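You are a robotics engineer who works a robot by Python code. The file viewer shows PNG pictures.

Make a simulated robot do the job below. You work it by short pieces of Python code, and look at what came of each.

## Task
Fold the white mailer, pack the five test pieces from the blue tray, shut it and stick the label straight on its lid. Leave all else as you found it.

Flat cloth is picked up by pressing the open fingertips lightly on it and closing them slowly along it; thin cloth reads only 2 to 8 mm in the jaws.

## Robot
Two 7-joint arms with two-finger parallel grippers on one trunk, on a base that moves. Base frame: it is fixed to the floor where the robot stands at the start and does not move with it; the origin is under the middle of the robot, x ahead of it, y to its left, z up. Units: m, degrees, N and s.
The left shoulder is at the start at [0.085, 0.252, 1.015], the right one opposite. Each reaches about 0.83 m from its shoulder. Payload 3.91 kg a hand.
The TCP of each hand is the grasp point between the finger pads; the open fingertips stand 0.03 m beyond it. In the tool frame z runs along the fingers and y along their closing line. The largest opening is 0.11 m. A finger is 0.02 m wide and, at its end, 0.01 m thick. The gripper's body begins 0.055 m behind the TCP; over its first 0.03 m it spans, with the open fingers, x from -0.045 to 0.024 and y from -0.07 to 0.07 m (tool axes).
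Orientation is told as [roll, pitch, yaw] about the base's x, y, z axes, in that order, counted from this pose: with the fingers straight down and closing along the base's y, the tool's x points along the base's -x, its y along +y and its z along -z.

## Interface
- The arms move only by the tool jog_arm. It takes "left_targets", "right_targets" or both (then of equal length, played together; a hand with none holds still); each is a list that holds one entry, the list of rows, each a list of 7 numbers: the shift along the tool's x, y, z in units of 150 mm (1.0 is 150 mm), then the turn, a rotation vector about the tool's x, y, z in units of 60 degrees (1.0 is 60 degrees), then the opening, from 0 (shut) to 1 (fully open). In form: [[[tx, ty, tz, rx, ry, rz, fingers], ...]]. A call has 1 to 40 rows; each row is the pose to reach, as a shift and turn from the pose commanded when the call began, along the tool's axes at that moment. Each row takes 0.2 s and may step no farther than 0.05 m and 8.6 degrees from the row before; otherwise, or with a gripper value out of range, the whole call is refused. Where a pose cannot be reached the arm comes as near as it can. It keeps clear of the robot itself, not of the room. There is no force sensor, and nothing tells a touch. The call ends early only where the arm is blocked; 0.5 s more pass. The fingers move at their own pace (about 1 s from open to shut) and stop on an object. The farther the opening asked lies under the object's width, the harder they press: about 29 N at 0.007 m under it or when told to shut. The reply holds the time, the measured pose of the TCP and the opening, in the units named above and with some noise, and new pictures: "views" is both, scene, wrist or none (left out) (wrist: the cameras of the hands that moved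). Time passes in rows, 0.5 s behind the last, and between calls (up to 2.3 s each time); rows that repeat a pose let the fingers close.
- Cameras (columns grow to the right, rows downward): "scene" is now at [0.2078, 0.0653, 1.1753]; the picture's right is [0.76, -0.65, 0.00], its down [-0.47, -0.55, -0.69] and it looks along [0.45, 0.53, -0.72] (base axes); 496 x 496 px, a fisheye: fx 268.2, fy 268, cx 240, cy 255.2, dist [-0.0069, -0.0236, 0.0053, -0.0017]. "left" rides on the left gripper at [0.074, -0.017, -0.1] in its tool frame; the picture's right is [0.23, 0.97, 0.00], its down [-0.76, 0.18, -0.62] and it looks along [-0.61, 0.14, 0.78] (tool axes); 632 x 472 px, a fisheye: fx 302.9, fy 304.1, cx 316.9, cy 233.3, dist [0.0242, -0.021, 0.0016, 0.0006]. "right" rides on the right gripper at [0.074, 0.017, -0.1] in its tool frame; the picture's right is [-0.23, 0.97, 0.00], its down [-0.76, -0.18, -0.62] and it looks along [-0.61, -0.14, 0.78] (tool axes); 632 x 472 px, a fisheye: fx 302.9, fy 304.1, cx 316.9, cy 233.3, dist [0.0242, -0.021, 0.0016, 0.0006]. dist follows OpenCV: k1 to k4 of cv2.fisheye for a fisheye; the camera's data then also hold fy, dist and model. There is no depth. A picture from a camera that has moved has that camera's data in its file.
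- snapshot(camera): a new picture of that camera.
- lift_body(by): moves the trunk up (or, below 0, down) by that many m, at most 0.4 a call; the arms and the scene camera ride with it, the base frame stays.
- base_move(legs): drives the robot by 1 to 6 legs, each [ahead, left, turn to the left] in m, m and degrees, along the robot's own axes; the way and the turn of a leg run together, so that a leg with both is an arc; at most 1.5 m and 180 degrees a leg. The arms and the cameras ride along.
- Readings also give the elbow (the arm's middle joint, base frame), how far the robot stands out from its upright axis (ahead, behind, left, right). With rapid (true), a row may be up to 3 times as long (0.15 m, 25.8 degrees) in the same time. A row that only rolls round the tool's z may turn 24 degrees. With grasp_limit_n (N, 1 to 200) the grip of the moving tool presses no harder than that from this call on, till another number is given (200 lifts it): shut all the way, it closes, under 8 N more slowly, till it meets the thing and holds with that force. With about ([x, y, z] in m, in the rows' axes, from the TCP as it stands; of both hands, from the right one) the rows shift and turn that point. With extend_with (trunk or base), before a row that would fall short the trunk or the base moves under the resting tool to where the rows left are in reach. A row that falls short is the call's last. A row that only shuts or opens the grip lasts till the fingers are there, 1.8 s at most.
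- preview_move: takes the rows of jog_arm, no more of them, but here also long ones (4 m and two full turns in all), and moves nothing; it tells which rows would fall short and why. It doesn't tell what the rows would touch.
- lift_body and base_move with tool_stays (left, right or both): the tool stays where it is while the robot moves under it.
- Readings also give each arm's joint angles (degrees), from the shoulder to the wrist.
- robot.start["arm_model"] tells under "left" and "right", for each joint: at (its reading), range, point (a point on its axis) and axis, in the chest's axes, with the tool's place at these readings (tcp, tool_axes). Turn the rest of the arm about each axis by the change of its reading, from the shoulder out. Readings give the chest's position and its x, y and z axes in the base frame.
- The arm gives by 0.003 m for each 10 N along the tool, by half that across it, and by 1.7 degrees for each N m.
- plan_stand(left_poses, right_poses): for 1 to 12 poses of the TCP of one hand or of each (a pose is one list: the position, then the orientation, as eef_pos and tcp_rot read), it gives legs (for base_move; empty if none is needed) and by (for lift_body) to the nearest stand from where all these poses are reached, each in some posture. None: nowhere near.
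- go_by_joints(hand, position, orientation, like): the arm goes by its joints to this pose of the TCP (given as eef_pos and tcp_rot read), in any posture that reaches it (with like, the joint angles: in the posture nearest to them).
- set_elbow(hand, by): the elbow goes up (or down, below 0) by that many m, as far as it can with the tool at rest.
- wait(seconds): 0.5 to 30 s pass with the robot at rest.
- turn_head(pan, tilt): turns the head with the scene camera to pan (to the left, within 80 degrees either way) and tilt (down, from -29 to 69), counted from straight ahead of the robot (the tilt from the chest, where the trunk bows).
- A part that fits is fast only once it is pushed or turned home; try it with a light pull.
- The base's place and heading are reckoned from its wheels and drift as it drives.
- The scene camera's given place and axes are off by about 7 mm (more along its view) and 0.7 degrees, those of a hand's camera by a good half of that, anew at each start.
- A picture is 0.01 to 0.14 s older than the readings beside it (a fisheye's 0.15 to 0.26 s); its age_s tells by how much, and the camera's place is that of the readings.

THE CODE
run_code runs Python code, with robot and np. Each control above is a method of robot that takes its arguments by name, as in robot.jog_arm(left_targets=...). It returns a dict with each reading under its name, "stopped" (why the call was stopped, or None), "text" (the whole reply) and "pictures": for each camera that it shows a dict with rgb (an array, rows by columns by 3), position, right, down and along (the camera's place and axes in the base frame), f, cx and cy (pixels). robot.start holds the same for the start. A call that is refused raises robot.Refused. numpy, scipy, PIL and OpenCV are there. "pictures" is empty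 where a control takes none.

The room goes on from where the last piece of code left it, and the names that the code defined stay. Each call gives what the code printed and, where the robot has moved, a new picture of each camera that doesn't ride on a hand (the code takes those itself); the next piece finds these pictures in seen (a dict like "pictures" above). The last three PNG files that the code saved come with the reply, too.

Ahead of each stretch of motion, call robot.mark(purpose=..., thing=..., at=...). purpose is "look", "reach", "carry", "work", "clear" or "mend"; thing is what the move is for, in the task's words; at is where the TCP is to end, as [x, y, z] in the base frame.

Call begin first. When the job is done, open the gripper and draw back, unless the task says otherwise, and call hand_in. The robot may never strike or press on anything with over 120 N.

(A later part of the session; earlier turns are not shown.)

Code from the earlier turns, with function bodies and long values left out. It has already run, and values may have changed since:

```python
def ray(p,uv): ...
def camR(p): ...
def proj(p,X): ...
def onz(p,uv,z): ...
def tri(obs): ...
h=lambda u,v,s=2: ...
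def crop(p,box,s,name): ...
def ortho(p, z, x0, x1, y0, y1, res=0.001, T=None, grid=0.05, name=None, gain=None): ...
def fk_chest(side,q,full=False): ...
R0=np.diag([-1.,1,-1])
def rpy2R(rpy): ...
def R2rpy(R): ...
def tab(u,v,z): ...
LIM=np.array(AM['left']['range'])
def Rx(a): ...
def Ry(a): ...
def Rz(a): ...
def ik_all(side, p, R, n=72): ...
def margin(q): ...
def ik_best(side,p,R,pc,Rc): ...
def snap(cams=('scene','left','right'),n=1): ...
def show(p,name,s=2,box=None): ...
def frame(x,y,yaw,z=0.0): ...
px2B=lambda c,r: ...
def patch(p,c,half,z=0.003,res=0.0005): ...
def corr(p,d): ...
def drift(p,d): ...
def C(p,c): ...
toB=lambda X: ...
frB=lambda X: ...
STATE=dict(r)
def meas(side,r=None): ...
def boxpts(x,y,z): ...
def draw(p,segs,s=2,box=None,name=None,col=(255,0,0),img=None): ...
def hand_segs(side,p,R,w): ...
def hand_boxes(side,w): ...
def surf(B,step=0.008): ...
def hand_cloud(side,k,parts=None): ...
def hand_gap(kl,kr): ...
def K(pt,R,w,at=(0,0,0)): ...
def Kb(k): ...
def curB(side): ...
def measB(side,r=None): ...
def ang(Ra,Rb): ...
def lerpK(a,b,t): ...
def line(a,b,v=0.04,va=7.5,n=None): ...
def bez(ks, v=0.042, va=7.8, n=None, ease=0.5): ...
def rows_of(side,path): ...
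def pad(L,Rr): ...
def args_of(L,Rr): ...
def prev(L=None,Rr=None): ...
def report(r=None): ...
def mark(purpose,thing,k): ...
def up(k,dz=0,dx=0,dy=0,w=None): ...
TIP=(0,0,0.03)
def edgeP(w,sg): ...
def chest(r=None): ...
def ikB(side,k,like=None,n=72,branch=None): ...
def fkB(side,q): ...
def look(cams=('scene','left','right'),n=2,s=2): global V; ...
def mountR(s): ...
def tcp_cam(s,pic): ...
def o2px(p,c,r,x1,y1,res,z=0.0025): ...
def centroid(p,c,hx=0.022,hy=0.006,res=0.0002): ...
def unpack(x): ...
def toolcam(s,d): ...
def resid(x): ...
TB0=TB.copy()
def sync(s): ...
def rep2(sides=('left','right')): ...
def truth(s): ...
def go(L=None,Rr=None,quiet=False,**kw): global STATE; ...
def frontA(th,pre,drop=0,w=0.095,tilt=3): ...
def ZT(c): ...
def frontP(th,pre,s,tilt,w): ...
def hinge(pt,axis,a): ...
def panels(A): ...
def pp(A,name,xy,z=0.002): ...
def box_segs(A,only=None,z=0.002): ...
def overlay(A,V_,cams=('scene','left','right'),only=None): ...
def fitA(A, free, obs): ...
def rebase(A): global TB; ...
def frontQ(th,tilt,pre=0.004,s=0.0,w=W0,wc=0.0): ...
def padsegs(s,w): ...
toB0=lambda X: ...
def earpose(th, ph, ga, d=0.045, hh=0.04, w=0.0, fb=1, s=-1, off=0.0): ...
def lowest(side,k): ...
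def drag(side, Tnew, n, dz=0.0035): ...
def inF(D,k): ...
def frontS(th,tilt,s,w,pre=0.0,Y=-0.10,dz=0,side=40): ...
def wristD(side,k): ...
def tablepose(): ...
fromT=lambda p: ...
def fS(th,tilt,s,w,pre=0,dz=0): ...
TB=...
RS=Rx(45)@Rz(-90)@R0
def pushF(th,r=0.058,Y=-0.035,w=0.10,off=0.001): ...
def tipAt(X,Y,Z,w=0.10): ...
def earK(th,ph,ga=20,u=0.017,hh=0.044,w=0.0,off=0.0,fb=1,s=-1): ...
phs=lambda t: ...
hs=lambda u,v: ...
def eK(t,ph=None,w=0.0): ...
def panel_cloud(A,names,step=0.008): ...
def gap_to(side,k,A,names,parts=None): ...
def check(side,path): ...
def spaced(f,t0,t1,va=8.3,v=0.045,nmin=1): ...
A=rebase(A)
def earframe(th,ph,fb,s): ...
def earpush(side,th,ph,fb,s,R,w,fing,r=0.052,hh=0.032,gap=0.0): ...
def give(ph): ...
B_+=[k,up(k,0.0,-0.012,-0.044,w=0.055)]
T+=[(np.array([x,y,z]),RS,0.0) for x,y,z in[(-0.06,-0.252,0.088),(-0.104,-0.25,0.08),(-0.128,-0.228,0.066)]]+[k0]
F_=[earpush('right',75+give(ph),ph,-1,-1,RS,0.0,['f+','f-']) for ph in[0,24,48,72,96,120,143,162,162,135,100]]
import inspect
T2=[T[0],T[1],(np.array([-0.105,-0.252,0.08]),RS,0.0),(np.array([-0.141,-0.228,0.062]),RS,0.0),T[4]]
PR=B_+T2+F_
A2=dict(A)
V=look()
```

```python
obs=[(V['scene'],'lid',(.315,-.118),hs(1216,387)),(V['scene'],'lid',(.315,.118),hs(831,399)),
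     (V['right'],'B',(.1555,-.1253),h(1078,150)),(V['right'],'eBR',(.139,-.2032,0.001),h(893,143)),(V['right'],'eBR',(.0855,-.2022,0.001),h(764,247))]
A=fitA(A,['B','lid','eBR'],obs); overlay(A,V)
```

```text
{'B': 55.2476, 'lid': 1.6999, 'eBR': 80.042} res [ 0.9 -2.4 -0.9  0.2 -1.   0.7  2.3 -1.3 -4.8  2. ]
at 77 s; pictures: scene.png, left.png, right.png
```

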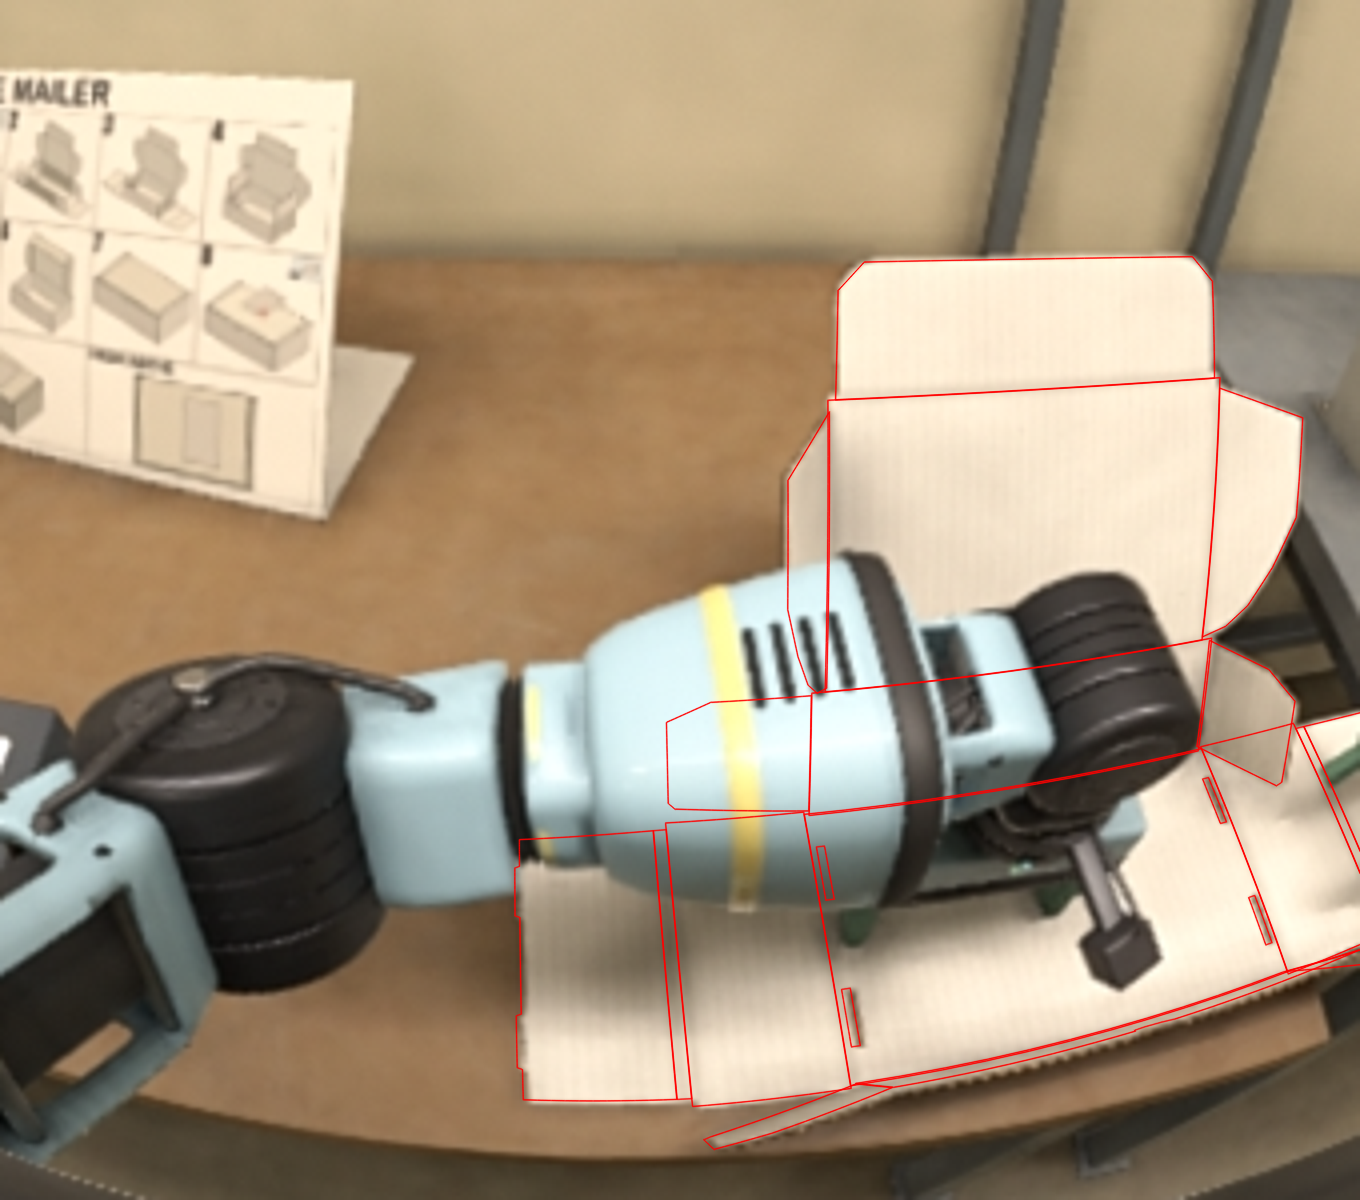

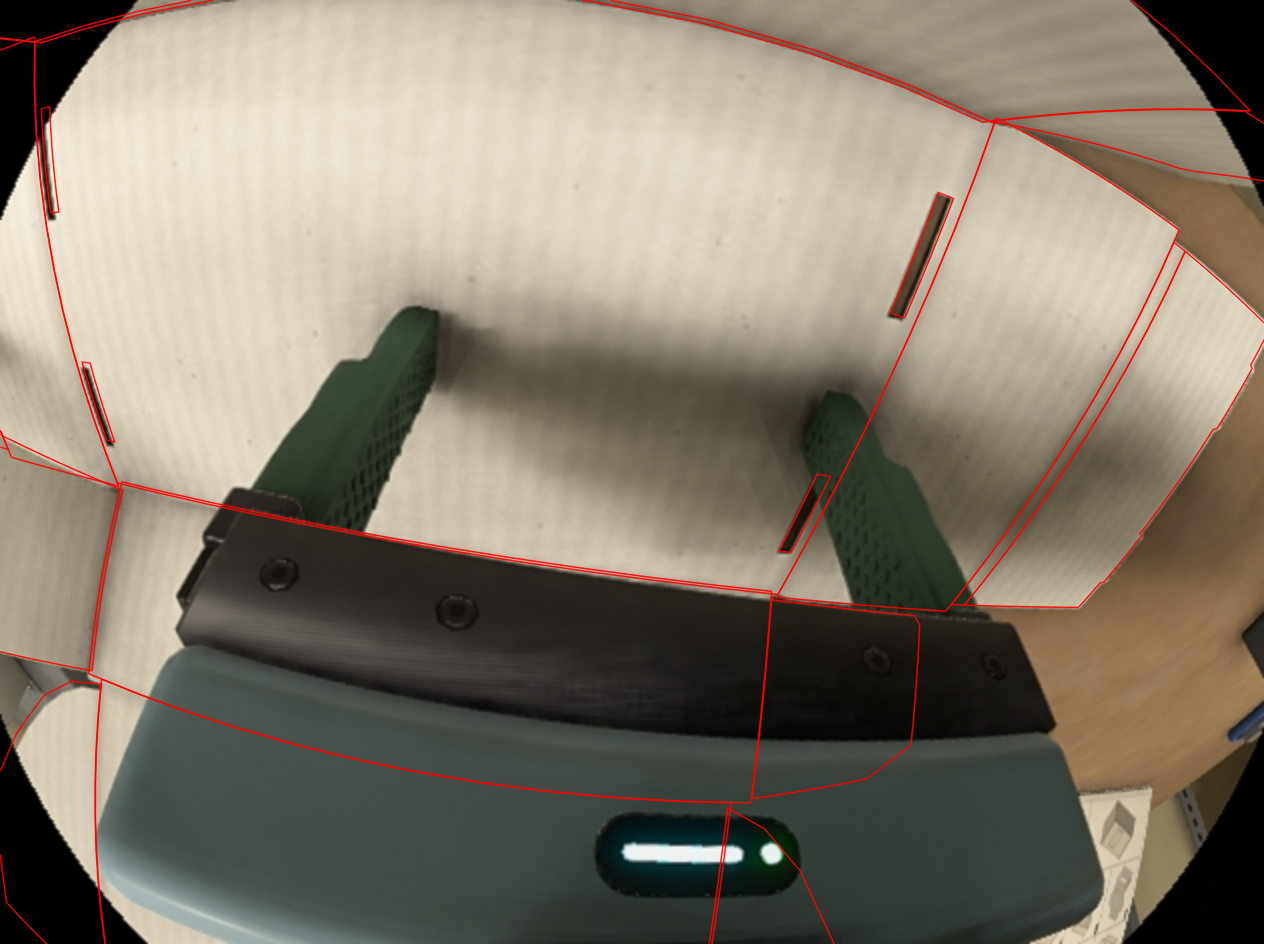

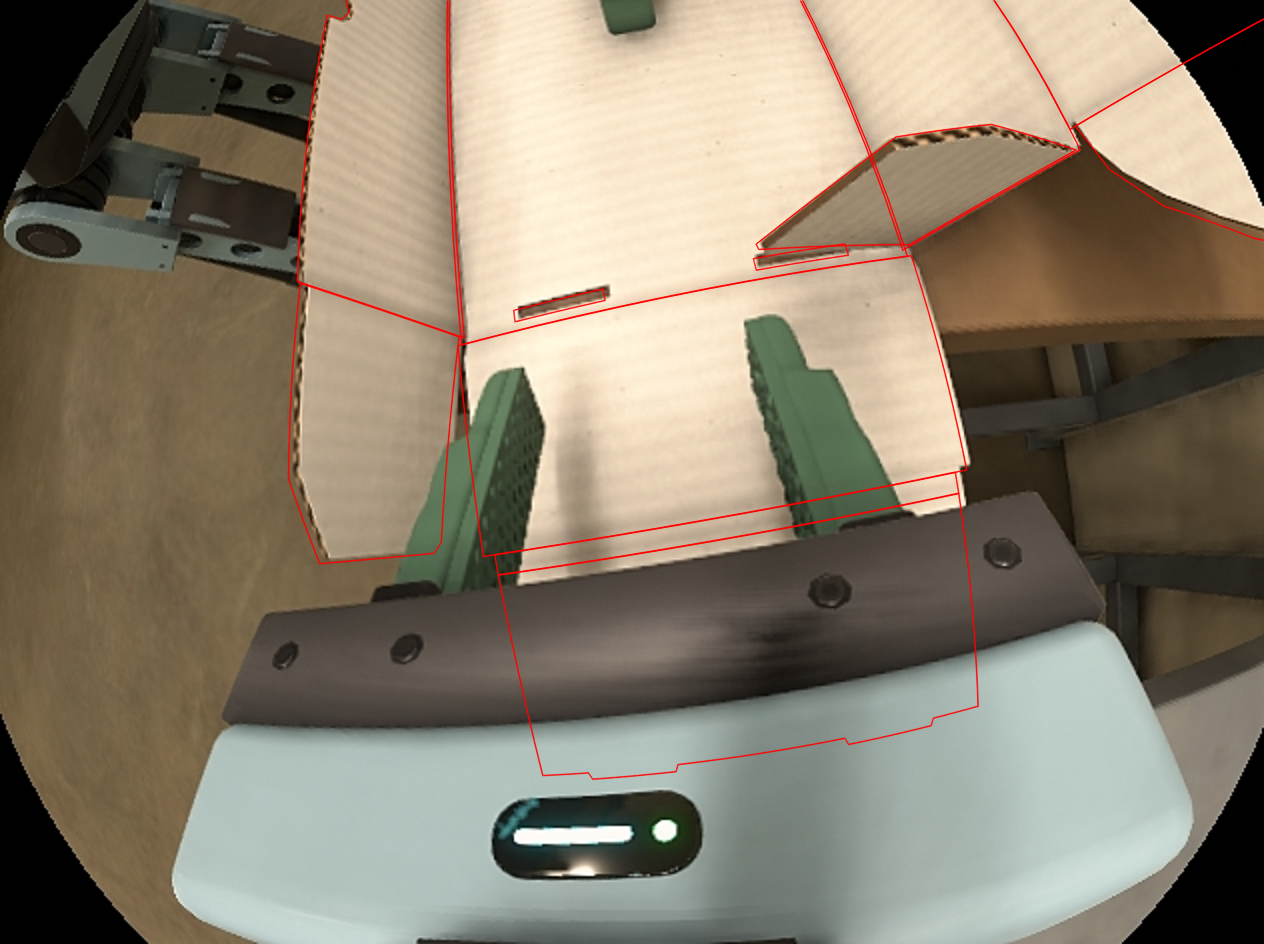

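```python
kend=earpush('right',75+give(153),153,-1,-1,RS,0.0,['f+','f-'])
print(np.round(kend[0],4),[np.round(k[0],4) for k in F_[5:]])
F2=F_[:6]+[lerpK(F_[6],kend,0.0),kend,F_[9],F_[10]]
PR=T2+F2
print(check('right',PR)); print([round(gap_to('right',k,A,['eBR','B','dR']),3) for k in PR]); prev(None,PR)
```

```text
[-0.063  -0.1048  0.064 ] [array([-0.0436, -0.1298,  0.0684]), array([-0.0555, -0.1114,  0.0662]), array([-0.0701, -0.1002,  0.0617]), array([-0.0701, -0.1002,  0.0617]), array([-0.0505, -0.1175,  0.0674]), array([-0.0396, -0.1466,  0.0676])]
[]
[0.073, 0.114, 0.146, 0.16, 0.126, 0.117, 0.101, 0.076, 0.057, 0.048, 0.041, 0.039, 0.039, 0.039, 0.048]
rows 15 min hand gap 0.082 at 12
every row is in reach
at 77 s; pictures: scene
```

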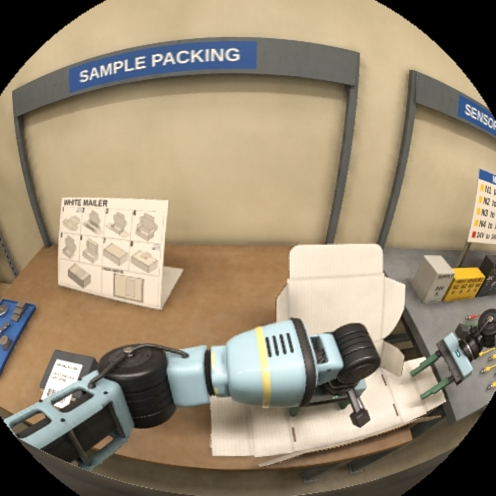

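```python
F2=F_[:7]+[kend,kend,F_[9],F_[10]]
PR=T2+F2
mark('work','white mailer: front right ear',kend)
r=go(None,PR)
V=look(); A['eFR']=73; overlay(A,V)
```

```text
t 80.6 q L [89.1, -15.0, -83.8, 72.5, 61.5, -94.2, 87.7] R [69.8, 86.1, -68.7, 105.4, -49.8, 62.9, -95.9]
left true [0.0048 0.0601 0.0318] true-cmd mm [ 0.6 -3.   9.8] rot [-0.03 -0.25  0.19] w 0.0993
right true [-0.0394 -0.1462  0.0664] true-cmd mm [ 0.2  0.4 -1.2] rot [ 0.23 -0.26  0.05] w 0.0001
at 81 s; pictures: scene, scene.png, left.png, right.png
```

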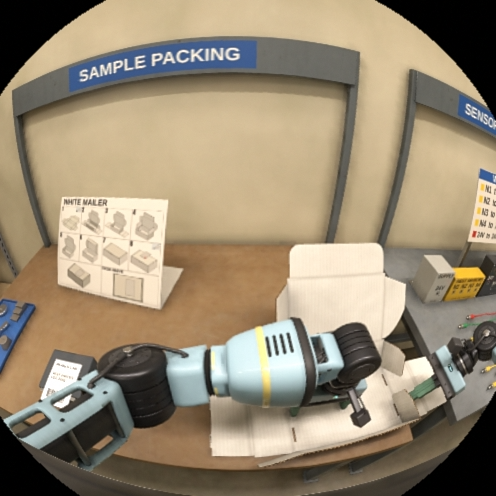

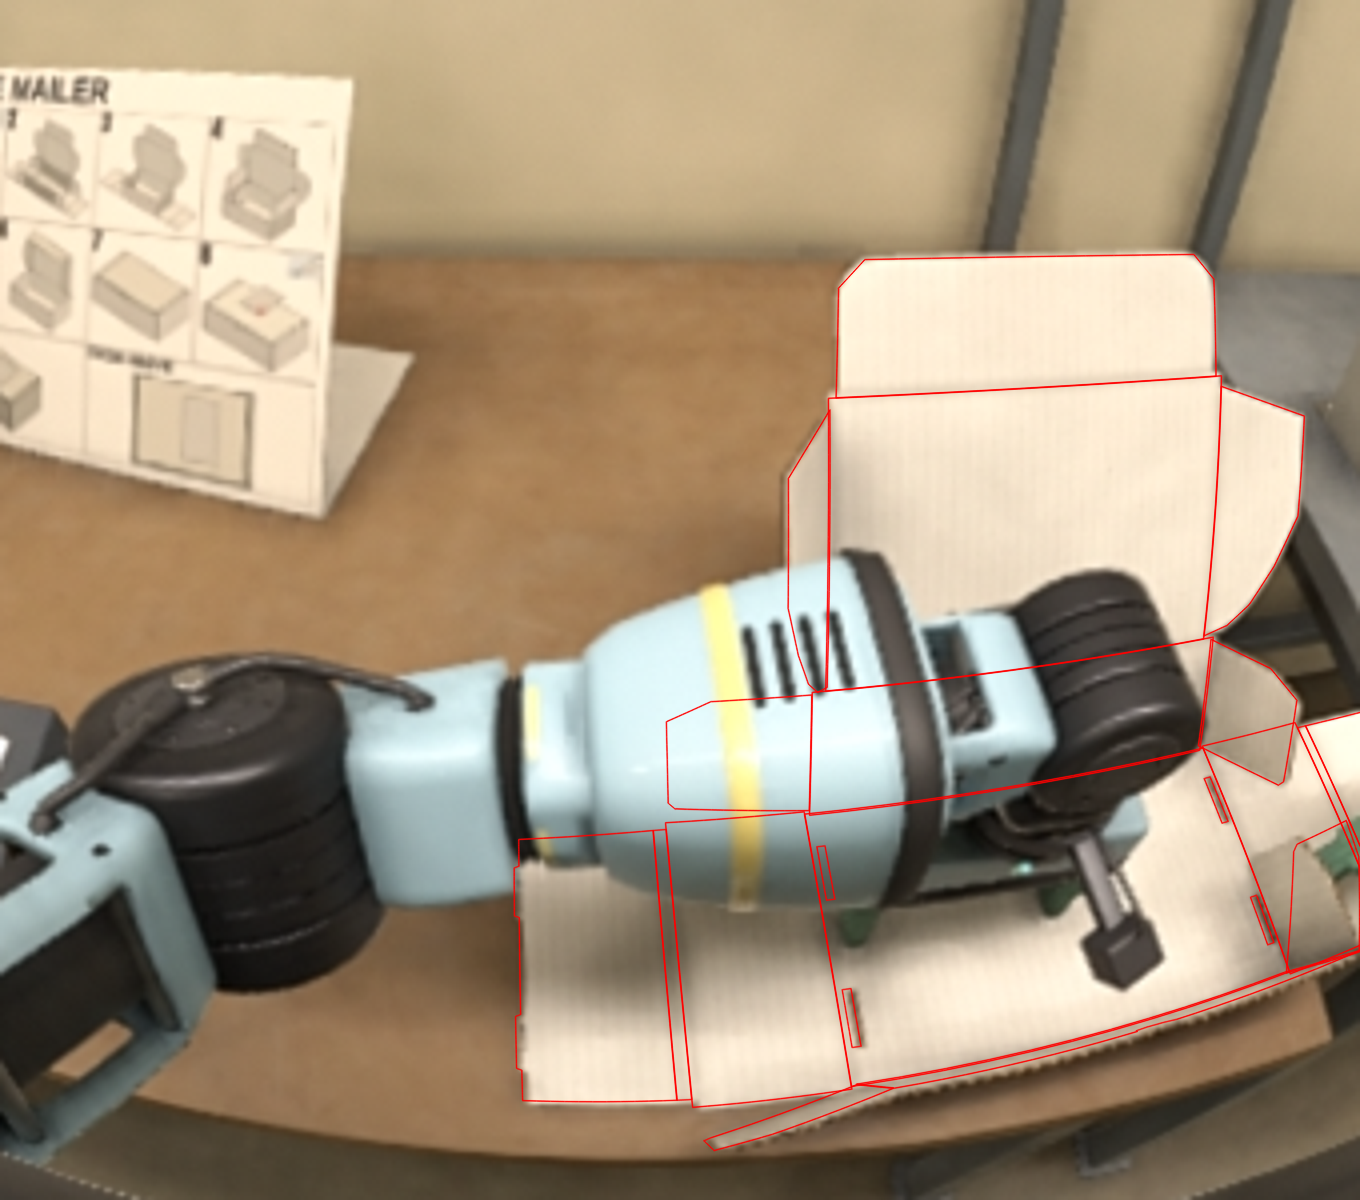

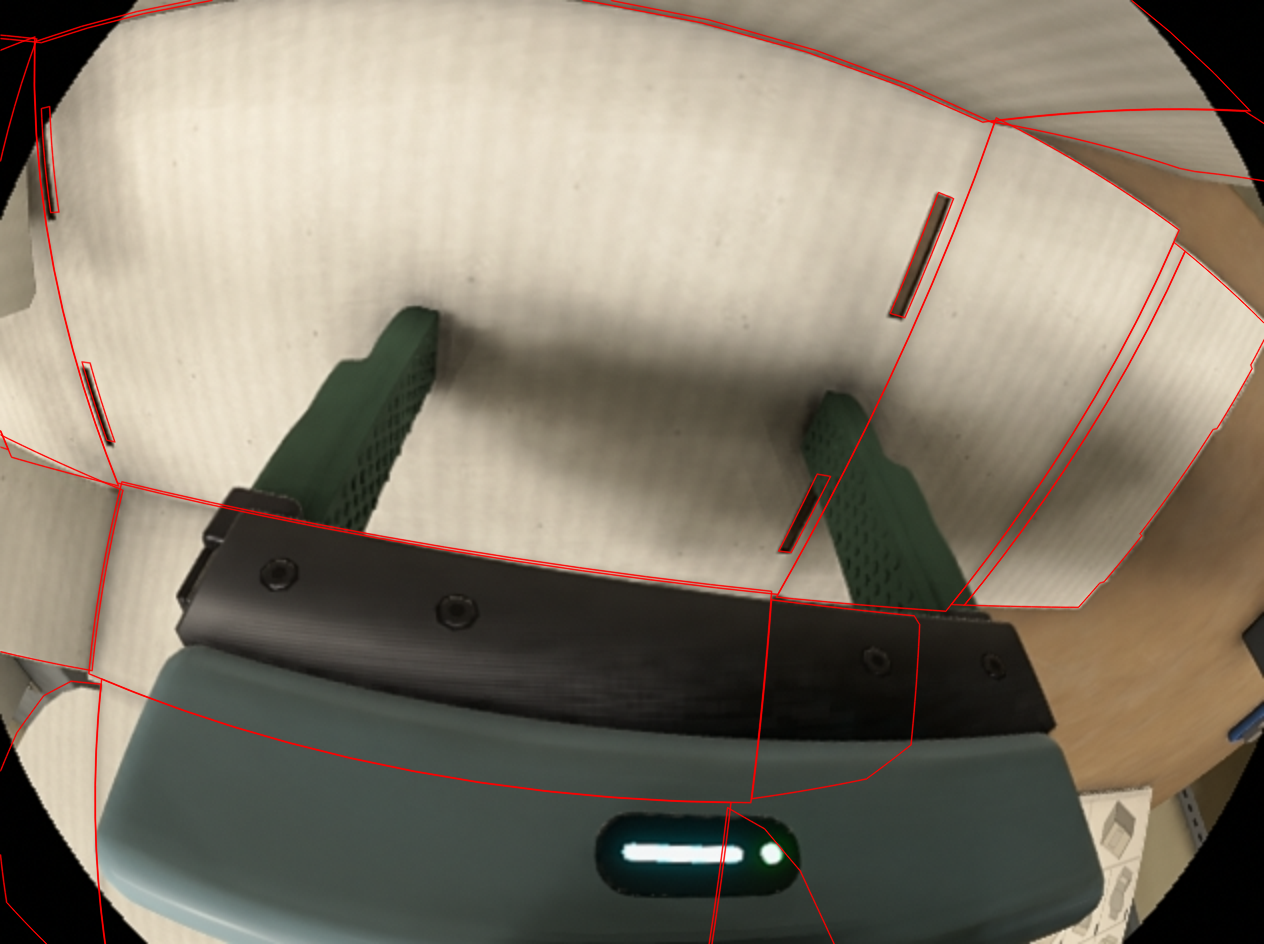

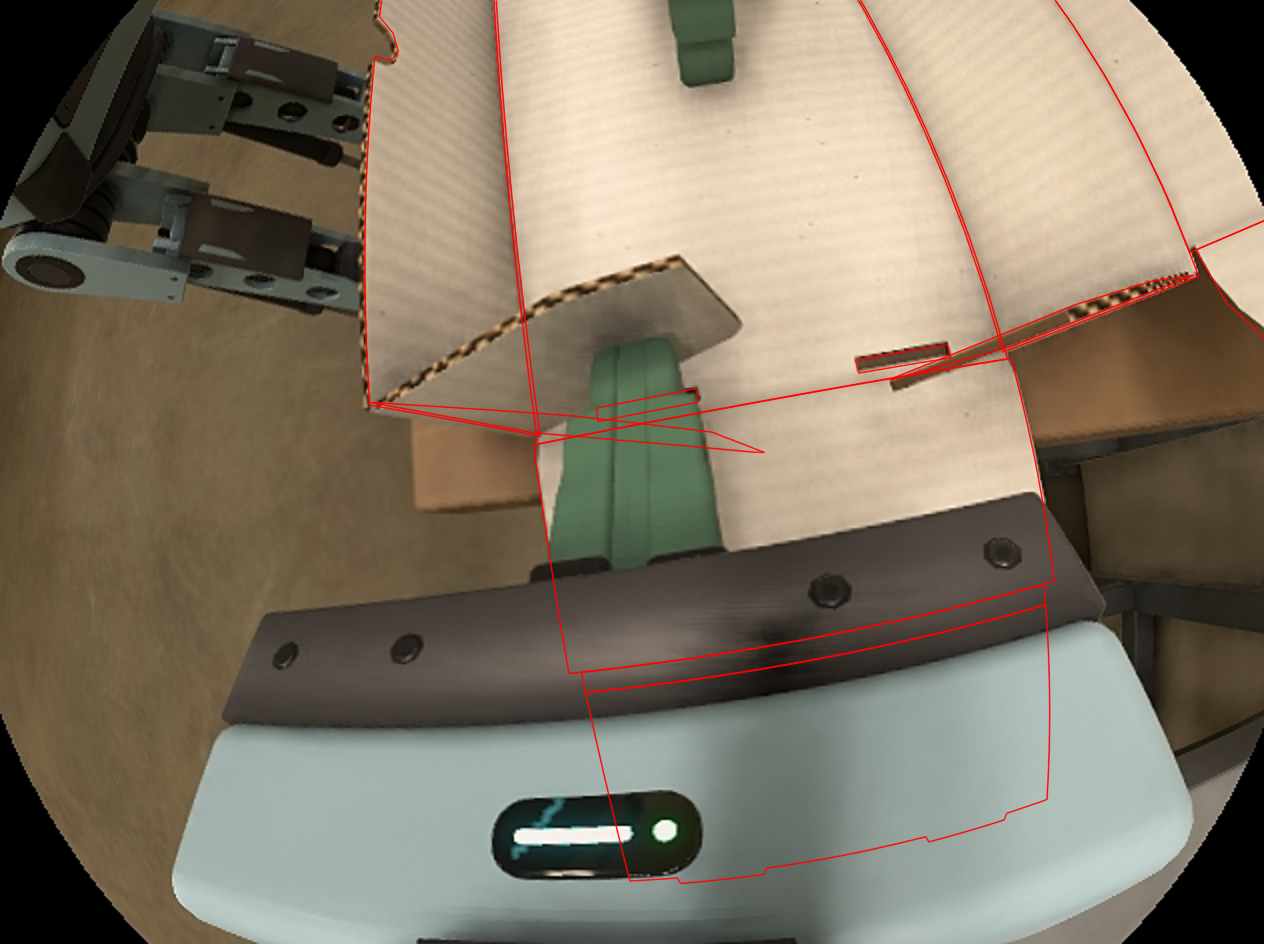

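```python
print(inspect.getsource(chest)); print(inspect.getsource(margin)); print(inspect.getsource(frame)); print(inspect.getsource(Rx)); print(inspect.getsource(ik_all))
print(STATE['text'])
Dn=np.linalg.inv(TB)@TB0@frame(-0.10,-0.235,10); print(np.round(Dn,4))
LS=Rx(-45)@Rz(90)@R0; print(np.round(LS,2)); print(np.round(RS,2))
```

```text
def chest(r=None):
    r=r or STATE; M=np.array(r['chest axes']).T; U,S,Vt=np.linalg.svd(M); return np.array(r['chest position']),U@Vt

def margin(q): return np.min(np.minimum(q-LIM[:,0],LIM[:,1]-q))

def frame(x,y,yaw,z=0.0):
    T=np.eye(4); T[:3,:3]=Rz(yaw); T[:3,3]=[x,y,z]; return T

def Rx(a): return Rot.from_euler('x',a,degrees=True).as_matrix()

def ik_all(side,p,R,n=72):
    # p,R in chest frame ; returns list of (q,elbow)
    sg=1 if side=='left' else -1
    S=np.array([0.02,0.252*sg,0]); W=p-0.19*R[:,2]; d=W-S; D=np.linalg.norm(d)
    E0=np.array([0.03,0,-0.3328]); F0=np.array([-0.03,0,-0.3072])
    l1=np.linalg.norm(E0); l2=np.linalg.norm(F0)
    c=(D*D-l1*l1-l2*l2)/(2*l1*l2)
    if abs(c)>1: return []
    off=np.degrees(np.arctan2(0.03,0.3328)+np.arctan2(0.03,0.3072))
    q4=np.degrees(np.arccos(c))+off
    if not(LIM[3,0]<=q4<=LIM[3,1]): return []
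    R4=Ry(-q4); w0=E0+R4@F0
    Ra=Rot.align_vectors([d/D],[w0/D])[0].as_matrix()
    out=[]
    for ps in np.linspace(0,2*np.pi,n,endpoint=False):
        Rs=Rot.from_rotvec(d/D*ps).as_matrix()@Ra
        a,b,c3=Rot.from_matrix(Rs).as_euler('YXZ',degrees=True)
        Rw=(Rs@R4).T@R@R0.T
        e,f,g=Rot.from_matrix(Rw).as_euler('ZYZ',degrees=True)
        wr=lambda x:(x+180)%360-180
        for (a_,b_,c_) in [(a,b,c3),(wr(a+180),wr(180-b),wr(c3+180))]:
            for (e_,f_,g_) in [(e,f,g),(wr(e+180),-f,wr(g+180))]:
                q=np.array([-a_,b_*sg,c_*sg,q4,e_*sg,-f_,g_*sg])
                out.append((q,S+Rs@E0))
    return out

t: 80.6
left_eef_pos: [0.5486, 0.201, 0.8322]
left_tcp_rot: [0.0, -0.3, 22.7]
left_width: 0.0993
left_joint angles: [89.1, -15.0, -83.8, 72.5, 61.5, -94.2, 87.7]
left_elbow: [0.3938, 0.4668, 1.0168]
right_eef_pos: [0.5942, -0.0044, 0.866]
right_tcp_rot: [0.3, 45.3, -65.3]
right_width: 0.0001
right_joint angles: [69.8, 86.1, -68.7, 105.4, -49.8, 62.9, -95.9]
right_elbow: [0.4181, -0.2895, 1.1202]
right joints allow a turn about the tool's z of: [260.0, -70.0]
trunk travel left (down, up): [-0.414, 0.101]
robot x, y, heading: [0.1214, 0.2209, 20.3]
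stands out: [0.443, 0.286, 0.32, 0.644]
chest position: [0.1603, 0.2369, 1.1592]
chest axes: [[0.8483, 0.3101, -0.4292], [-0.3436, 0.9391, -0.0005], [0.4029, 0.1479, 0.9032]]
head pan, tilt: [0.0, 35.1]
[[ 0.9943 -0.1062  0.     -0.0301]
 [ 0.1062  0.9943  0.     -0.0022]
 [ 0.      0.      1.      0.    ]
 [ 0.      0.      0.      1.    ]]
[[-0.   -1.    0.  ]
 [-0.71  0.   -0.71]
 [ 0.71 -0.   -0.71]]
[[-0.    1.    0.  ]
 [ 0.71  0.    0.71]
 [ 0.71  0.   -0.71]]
at 81 s; pictures: none, as the robot has not moved
```

```python
print(LIM)
RL=lambda b,lean=0:Rx(-b)@Ry(-lean)@R0   # left hand, closing in the YZ plane, tilted out by b, leaning to the robot by lean
RR=lambda b,lean=0:Rx(b)@Ry(-lean)@R0
print(np.round(RL(40,20),2))
RV=Rz(-90)@R0
keys={'L':{
 'eB0':earpush('left',55,-3,1,1,LS,0.09,['f-']),
 'eB1':earpush('left',50,150,1,1,LS,0.09,['f-']),
 'eF0':earpush('left',75,-15,-1,1,LS,0.0,['f+','f-'],gap=0.01),
 'eF1':earpush('left',70,153,-1,1,LS,0.0,['f+','f-']),
 'pick':K((-0.072,0.272,-0.014),RL(38,0),0,TIP),
 'pickl':K((-0.072,0.272,-0.014),RL(45,20),0,TIP),
 'up':K((-0.02,0.135,0.06),RL(50,0),0,TIP),
 'V65':K((-0.02,0.125,0.085),RL(65,0),0.1,TIP),
 'V45':K((-0.02,0.11,0.06),RL(45,0),0.08,TIP),
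 'V0':K((-0.02,0.125,0.02),RL(0,0),0.0,TIP)},
 'R':{
 'hold':K((0,-0.05,0),RV,0.11,TIP),
 'ears':K((0,-0.135,0.08),RV,0.1,TIP),
 'ears70':K((0,-0.12,0.08),Rx(70)@RV,0.1,TIP),
 'pick':K((-0.01,-0.21,-0.014),RR(45),0,TIP),
 'V65':K((-0.01,-0.065,0.085),RR(65),0.1,TIP),
 'V0':K((-0.01,-0.065,0.02),RR(0),0.1,TIP)}}
for sh in [(0,0,0),(-0.04,0,0.05),(-0.07,0,0.09),(-0.07,0,0),(-0.07,-0.08,0)]:
    print('shoulder shift',sh)
    for s,side,br in(('L','left',-1),('R','right',1)):
        o=[]
        for n,k in keys[s].items():
            kk=inF(Dn,k); kk=(kk[0]-Rz(-3.9)@np.array(sh),kk[1],kk[2]); s_=ikB(side,kk,branch=br,n=48)
            o.append(f"{n}:{s_[0] if s_ else None}/{wristD(side,kk):.2f}")
        print('  ',s,' '.join(o))
```

```text
[[ -66.  170.]
 [ -23.  147.]
 [-147.  147.]
 [   2.  144.]
 [-164.  164.]
 [-115.  115.]
 [-172.  172.]]
[[-0.94  0.    0.34]
 [-0.22  0.77 -0.6 ]
 [-0.26 -0.64 -0.72]]
shoulder shift (0, 0, 0)
   L eB0:28/0.40 eB1:32/0.41 eF0:6/0.29 eF1:22/0.36 pick:2/0.27 pickl:None/0.26 up:16/0.33 V65:15/0.33 V45:20/0.36 V0:18/0.46
   R hold:17/0.34 ears:20/0.35 ears70:34/0.51 pick:25/0.54 V65:32/0.46 V0:15/0.33
shoulder shift (-0.04, 0, 0.05)
   L eB0:32/0.45 eB1:28/0.46 eF0:16/0.33 eF1:32/0.41 pick:15/0.33 pickl:11/0.31 up:27/0.39 V65:27/0.39 V45:31/0.40 V0:18/0.50
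   R hold:30/0.40 ears:30/0.40 ears70:32/0.56 pick:31/0.59 V65:24/0.51 V0:27/0.39
shoulder shift (-0.07, 0, 0.09)
   L eB0:34/0.50 eB1:22/0.50 eF0:25/0.38 eF1:32/0.45 pick:25/0.38 pickl:21/0.36 up:37/0.43 V65:37/0.43 V45:40/0.44 V0:17/0.53
   R hold:41/0.44 ears:39/0.44 ears70:27/0.60 pick:34/0.63 V65:27/0.55 V0:37/0.43
shoulder shift (-0.07, 0, 0)
   L eB0:28/0.45 eB1:25/0.46 eF0:12/0.32 eF1:31/0.41 pick:12/0.31 pickl:6/0.29 up:27/0.39 V65:26/0.38 V45:31/0.40 V0:18/0.51
   R hold:32/0.41 ears:34/0.42 ears70:29/0.56 pick:27/0.59 V65:22/0.51 V0:29/0.40
shoulder shift (-0.07, -0.08, 0)
   L eB0:32/0.43 eB1:24/0.42 eF0:4/0.28 eF1:21/0.36 pick:9/0.30 pickl:2/0.27 up:20/0.35 V65:20/0.35 V45:22/0.37 V0:31/0.45
   R hold:32/0.41 ears:31/0.40 ears70:41/0.53 pick:18/0.55 V65:17/0.48 V0:29/0.39
at 81 s; pictures: none, as the robot has not moved
```

```python
kL=curB('left'); kR=curB('right')
kc=K((-0.073,0.06,0.010),R0,0.10,TIP)
Dt=lambda t:frame(Dn[0,3]*t,Dn[1,3]*t,6.1*t)
L=[kL,K((0.0,0.062,0.008),R0,0.10,TIP),K((-0.04,0.06,0.011),R0,0.10,TIP),K((-0.069,0.06,0.010),R0,0.10,TIP)]+[inF(Dt(t),kc) for t in(0.45,0.85,1.0)]
kR1=K((-0.038,-0.158,0.078),Rx(38)@RV,0.0,TIP); kR2=K((-0.03,-0.16,0.105),Rx(10)@RV,0.06,TIP)
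Rr=[lerpK(kR,kR1,0.55),kR1]+line(kR1,kR2,n=5)
print(check('left',L),check('right',Rr))
print([round(gap_to('right',k,A,['eBR','eFR','dR','lid']),3) for k in Rr])
prev(L,Rr)
```

```text
[] []
[0.001, 0.008, 0.01, 0.014, 0.017, 0.022, 0.028]
rows 7 min hand gap 0.100 at 6
left hand would fall short: row 7 (row 7: the arm would meet the robot's body; short by 0.006 m and 1.0 degrees; no clear posture reaches the last pose from here; it does with the base -0.071 m ahead and -0.071 to the left; it does with the tool turned by [-13.0, -8.0, 0.0] degrees about the base axes; with extend_with the robot looks for a place from which the rows are in reach)
at 81 s; pictures: scene
```

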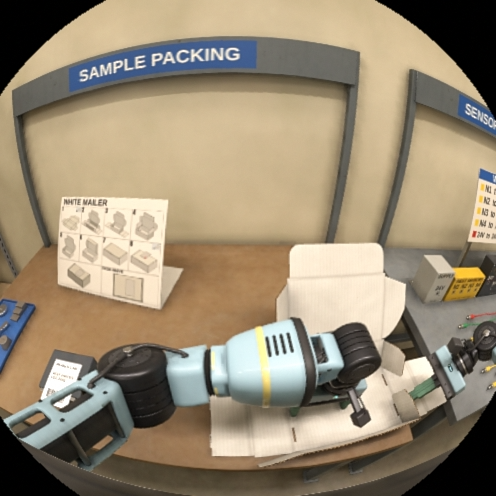

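```python
Rl=lambda a:Ry(a)@R0
kc=K((-0.0745,0.06,0.011),Rl(14),0.10,TIP)
L=[kL,K((0.0,0.062,0.008),Rl(2),0.10,TIP),K((-0.04,0.06,0.012),Rl(8),0.10,TIP),K((-0.070,0.06,0.011),Rl(14),0.10,TIP)]+[inF(Dt(t),kc) for t in(0.45,0.85,1.0)]
print(check('left',L)); prev(L,Rr)
def pv(side,ks):
    a=args_of(ks if side=='left' else None,ks if side=='right' else None)
    return robot.preview_move(**a)['text']
for sh in [(-0.013,0,0.07),(-0.07,0,0.0),(-0.06,0,0.05)]:
    print(sh)
    ks=[inF(Dn,k) for k in keys['L'].values()]; ks=[(k[0]-Rz(-3.9)@np.array(sh),k[1],k[2]) for k in ks]
    print(pv('left',ks)[:600])
    ks=[inF(Dn,k) for k in keys['R'].values()]; ks=[(k[0]-Rz(-3.9)@np.array(sh),k[1],k[2]) for k in ks]
    print(pv('right',ks)[:600])
```

```text
[]
rows 7 min hand gap 0.096 at 6
every row is in reach
(-0.013, 0, 0.07)
every row is in reach
right hand would fall short: row 4, 5, 6 (row 4: joint 7 at its end (1 is at the shoulder); short by 0.037 m and 29.0 degrees; another posture of the arm reaches the last pose; with extend_with the robot looks for a place from which the rows are in reach)
(-0.07, 0, 0.0)
every row is in reach
right hand would fall short: row 4, 5 (row 4: joint 7 at its end (1 is at the shoulder); short by 0.031 m and 24.0 degrees; another posture of the arm reaches the last pose; with extend_with the robot looks for a place from which the rows are in reach)
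(-0.06, 0, 0.05)
every row is in reach
right hand would fall short: row 4, 5, 6 (row 4: joint 7 at its end (1 is at the shoulder); short by 0.038 m and 30.0 degrees; another posture of the arm reaches the last pose; with extend_with the robot looks for a place from which the rows are in reach)
at 81 s; pictures: scene
```

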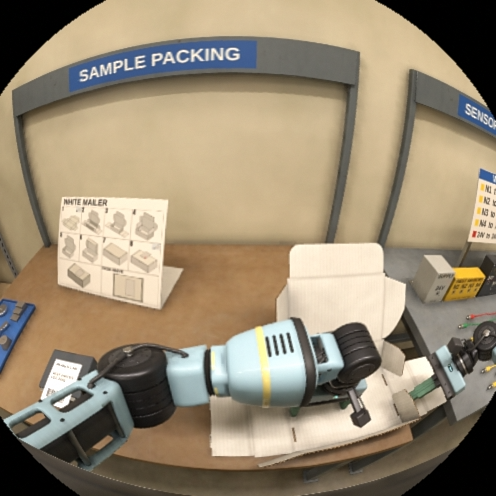

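```python
mark('carry','white mailer: left flap to the table edge',L[-1])
r=go(L,Rr)
if not r['stopped']:
    mark('clear','white mailer',up(L[-1],0.07))
    r=robot.lift_body(by=0.07); STATE=dict(r); print(r['text'])
    sync('left'); sync('right'); print(curB('left'),curB('right'))
V=look(); A1=dict(A); A1.update(x=Dn[0,3],y=Dn[1,3],yaw=6.1); overlay(A1,V)
```

```text
t 82.5 q L [81.4, -16.8, -80.9, 81.5, 67.8, -98.9, 104.7] R [80.0, 85.2, -58.3, 121.0, -85.7, 83.0, -59.8]
left true [-0.1005  0.0501  0.0432] true-cmd mm [ 2.8 -0.3  3.1] rot [ 0.11 -0.2  -0.06] w 0.0997
right true [-0.029  -0.1683  0.1346] true-cmd mm [ 1.  -3.1  0.1] rot [ 0.12 -0.09 -0.04] w 0.06
t: 83.9
left_eef_pos: [0.4584, 0.147, 0.9136]
left_tcp_rot: [0.1, 14.1, 30.9]
left_width: 0.0997
left_joint angles: [74.5, -16.7, -82.4, 75.3, 71.3, -95.1, 100.2]
left_elbow: [0.3568, 0.4454, 1.0742]
right_eef_pos: [0.6115, -0.0189, 1.0032]
right_tcp_rot: [0.0, 10.2, -65.7]
right_width: 0.06
right_joint angles: [57.7, 77.2, -43.5, 115.1, -89.7, 88.9, -60.4]
right_elbow: [0.4211, -0.2744, 1.1729]
trunk travel left (down, up): [-0.484, 0.031]
robot x, y, heading: [0.1214, 0.2209, 20.3]
stands out: [0.438, 0.28, 0.32, 0.645]
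chest position: [0.1303, 0.2252, 1.2334]
chest axes: [[0.9071, 0.332, -0.2587], [-0.3436, 0.9391, 0.0001], [0.243, 0.0888, 0.9659]]
head pan, tilt: [0.0, 35.1]
(array([-0.101 ,  0.049 ,  0.1111]), array([[-0.9643, -0.1081, -0.2416],
       [-0.1055,  0.9941, -0.0238],
       [ 0.2428,  0.0025, -0.9701]]), 0.1) (array([-0.03  , -0.1666,  0.2038]), array([[ 0.0037,  1.    , -0.    ],
       [ 0.9842, -0.0036,  0.1768],
       [ 0.1768, -0.0007, -0.9842]]), 0.06)
at 84 s; pictures: scene, scene.png, left.png, right.png
```

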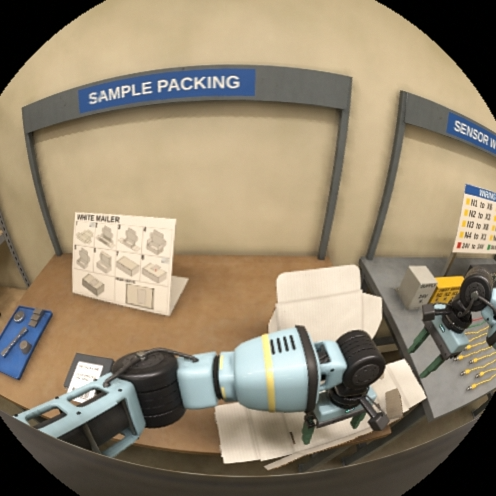

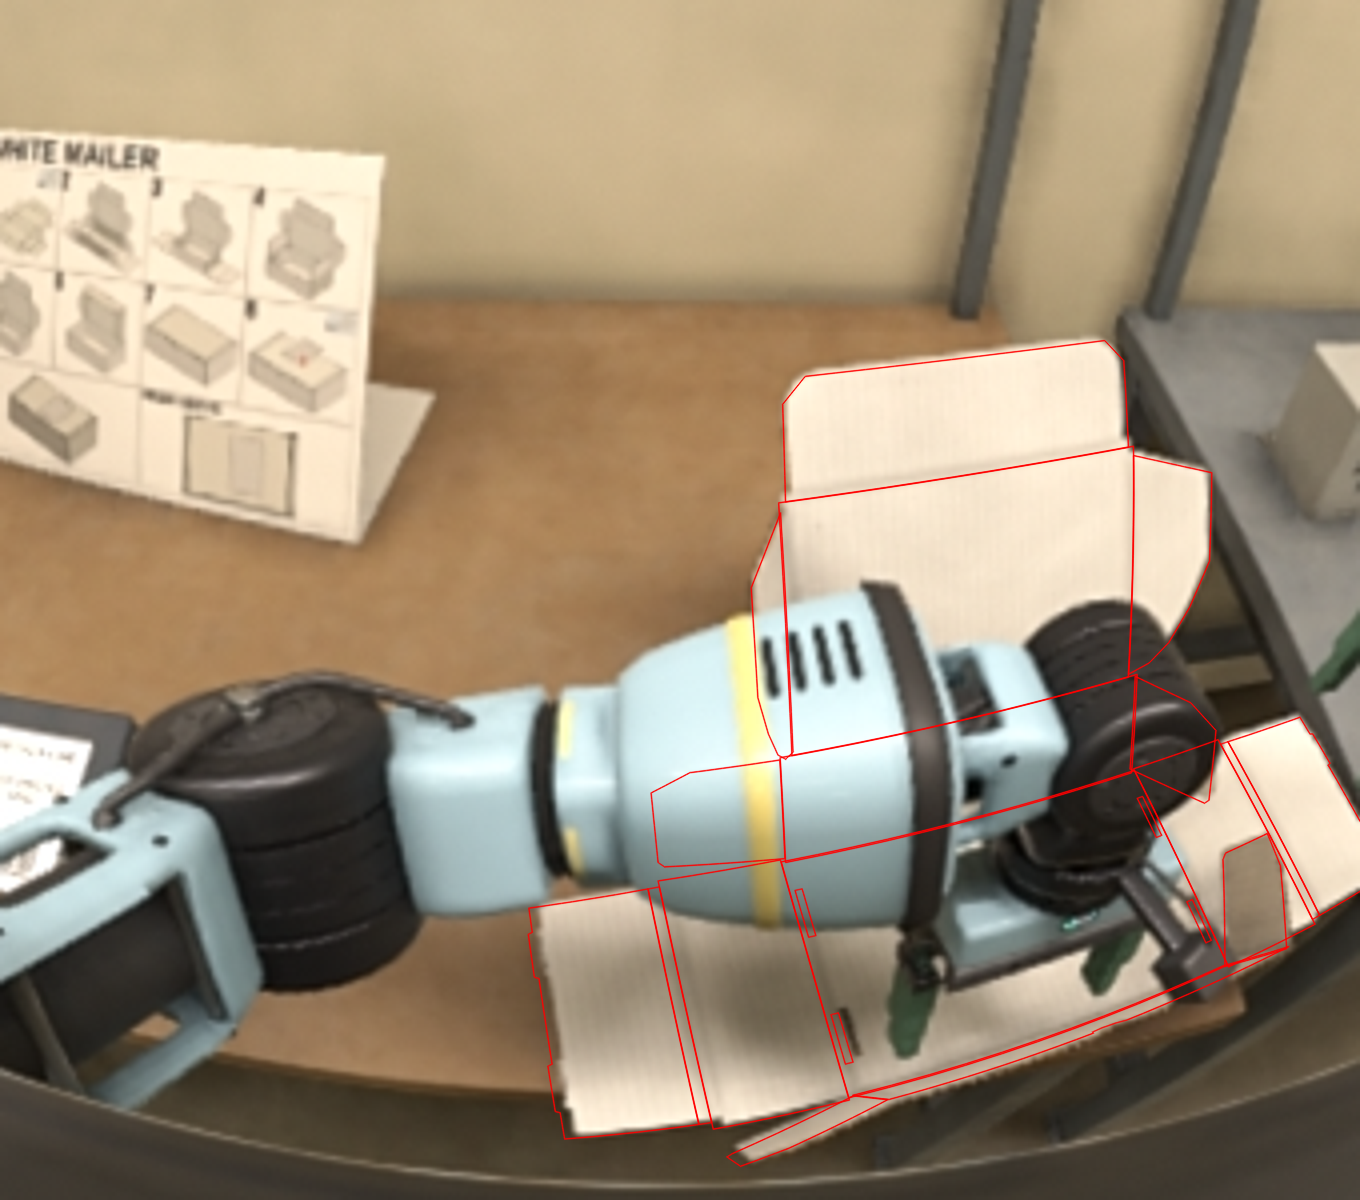

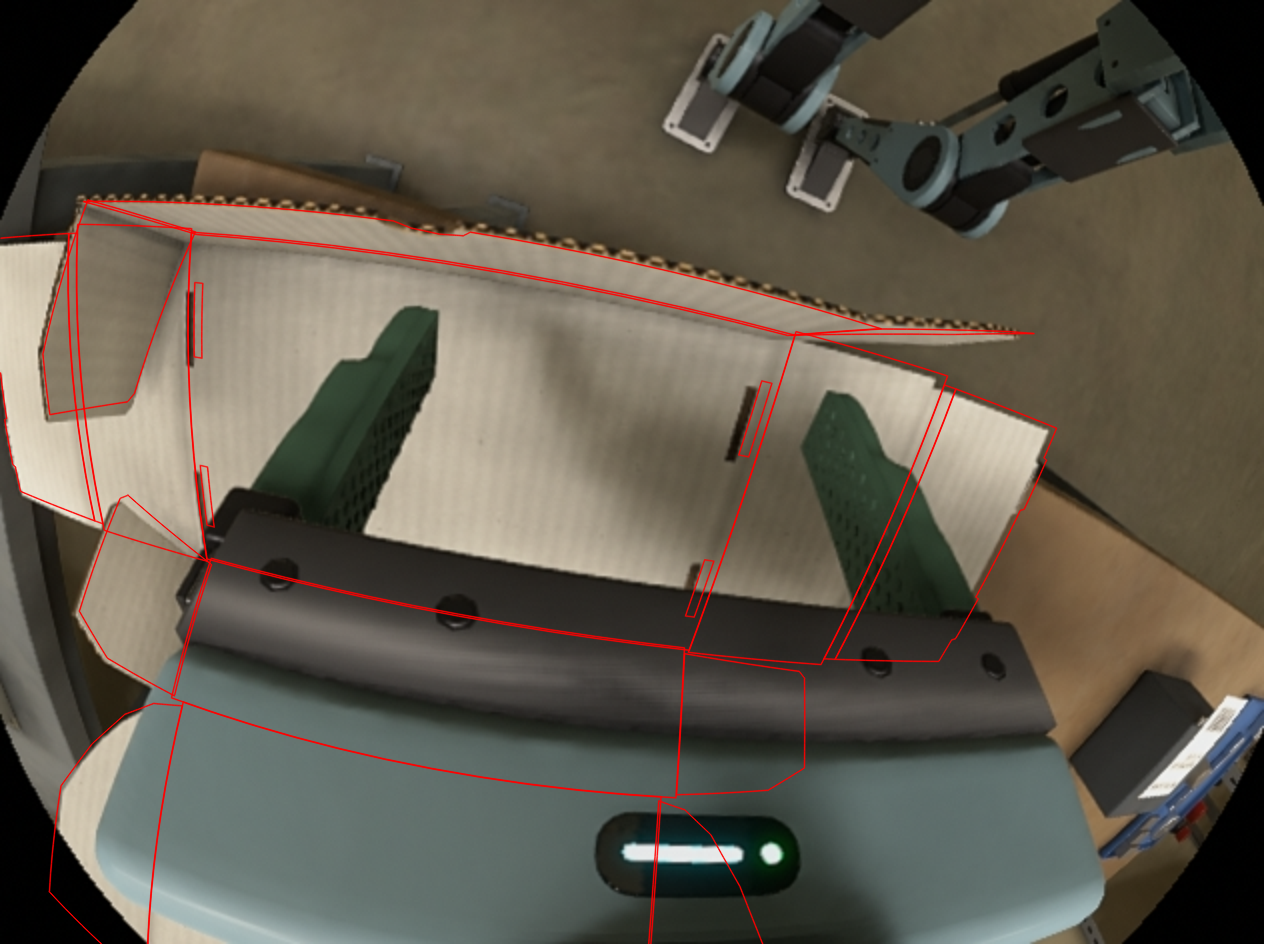

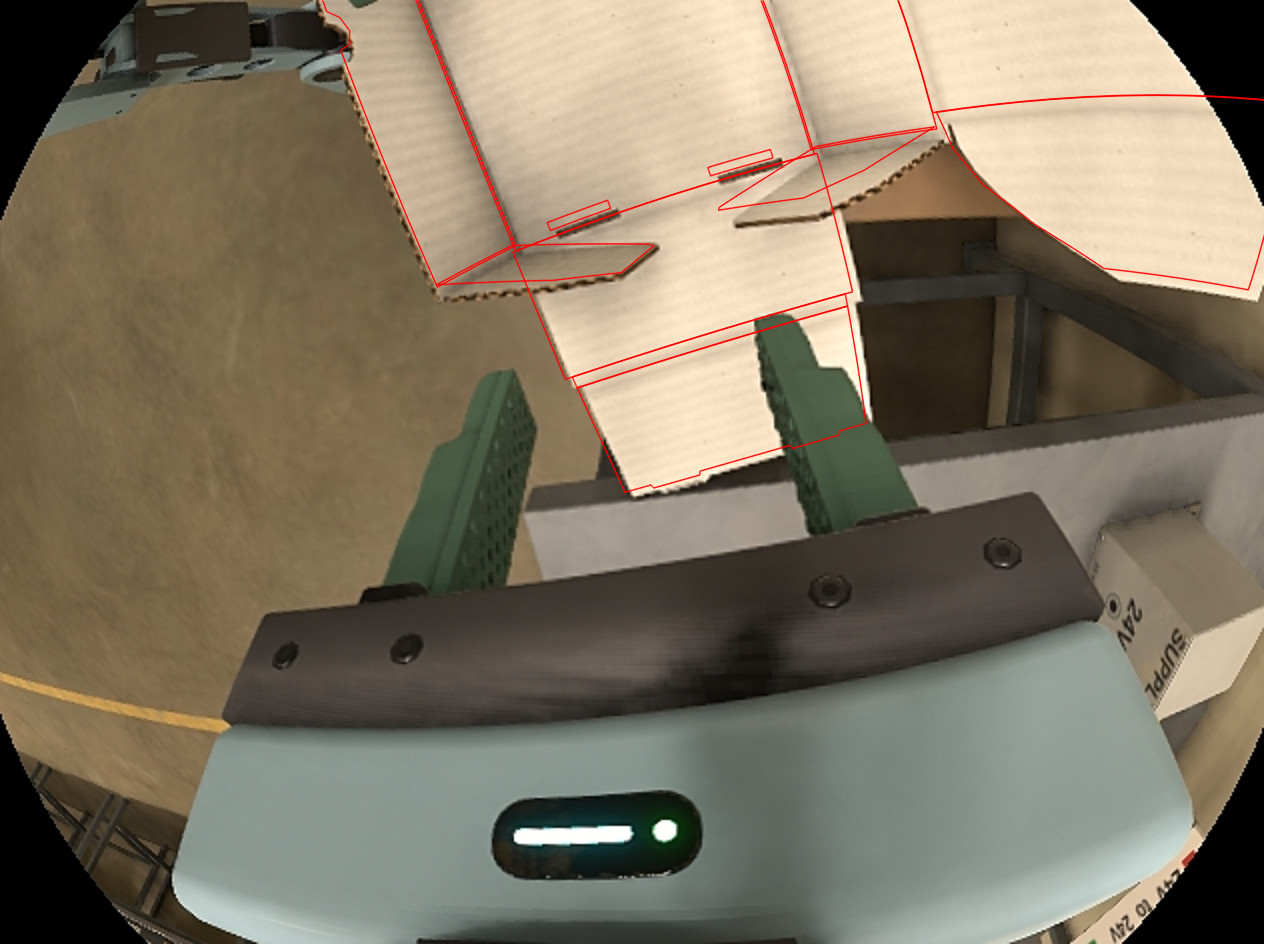

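```python
obs=[(V['left'],'base',(-.060,.1222),h(752,387)),(V['left'],'base',(-.0267,.1222),h(731,461)),(V['left'],'base',(.0267,.1222),h(696,564)),
     (V['left'],'base',(-.060,-.1222),h(190,292)),(V['left'],'base',(-.0267,-.1222),h(190,366)),
     (V['left'],'cL',(-.0757,.284),h(1049,433)),
     (V['right'],'base',(-.060,-.1222),h(558,235)),(V['right'],'base',(-.0267,-.1222),h(620,213)),(V['right'],'base',(.0267,-.1222),h(719,180)),(V['right'],'base',(.060,-.1222),h(782,162))]
A1=fitA(A1,['x','y','yaw'],obs)
obs=[(V['right'],'B',(.1555,-.1253),h(946,142)),(V['right'],'eBR',(.139,-.2032,0.001),h(824,216)),(V['right'],'eBR',(.0855,-.2022,0.001),h(736,224)),
     (V['right'],'F',(-.1567,-.1253,0.001),h(440,299)),(V['right'],'eFR',(-.139,-.2032,0.001),h(622,275)),(V['right'],'eFR',(-.0855,-.2022,0.001),h(657,247)),
     (V['left'],'eFR',(-.139,-.2032,0.001),h(47,420)),(V['left'],'eFR',(-.0855,-.2022,0.001),h(131,412)),(V['left'],'eBR',(.139,-.2032,0.001),h(77,614)),(V['left'],'eBR',(.0855,-.2022,0.001),h(118,502)),
     (V['left'],'eFL',(-.0855,.2022,0.001),h(1018,337)),(V['scene'],'eFL',(-.139,.2032,0.001),hs(747,1160))]
A1=fitA(A1,['B','F','eBR','eFR','eFL'],obs)
A=rebase(A1); tablepose(); overlay(A,V)
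```

```text
{'x': -0.0257, 'y': -0.007, 'yaw': 6.1778} res [-0.2  0.1 -1.  -0.1 -0.1  0.5 -0.6 -0.7 -0.6 -0.9 -1.  -0.7  0.5 -1.2 -0.3 -1.1  0.1 -0.8 -0.3 -0.6]
{'B': 54.4558, 'F': 73.0429, 'eBR': 78.9924, 'eFR': 77.1055, 'eFL': -13.7256} res [ -0.4  -1.8  -0.7  -1.4  -2.   -0.8   1.8  -1.    2.6  -0.9   2.3  -1.6  -0.9   1.3  -2.1  -1.1  -3.3   1.3  -2.9  -0.4 -40.4   1.3   0.6  -0.1]
box in table frame [-0.0953 -0.2395] 10.08
at 84 s; pictures: scene.png, left.png, right.png
```

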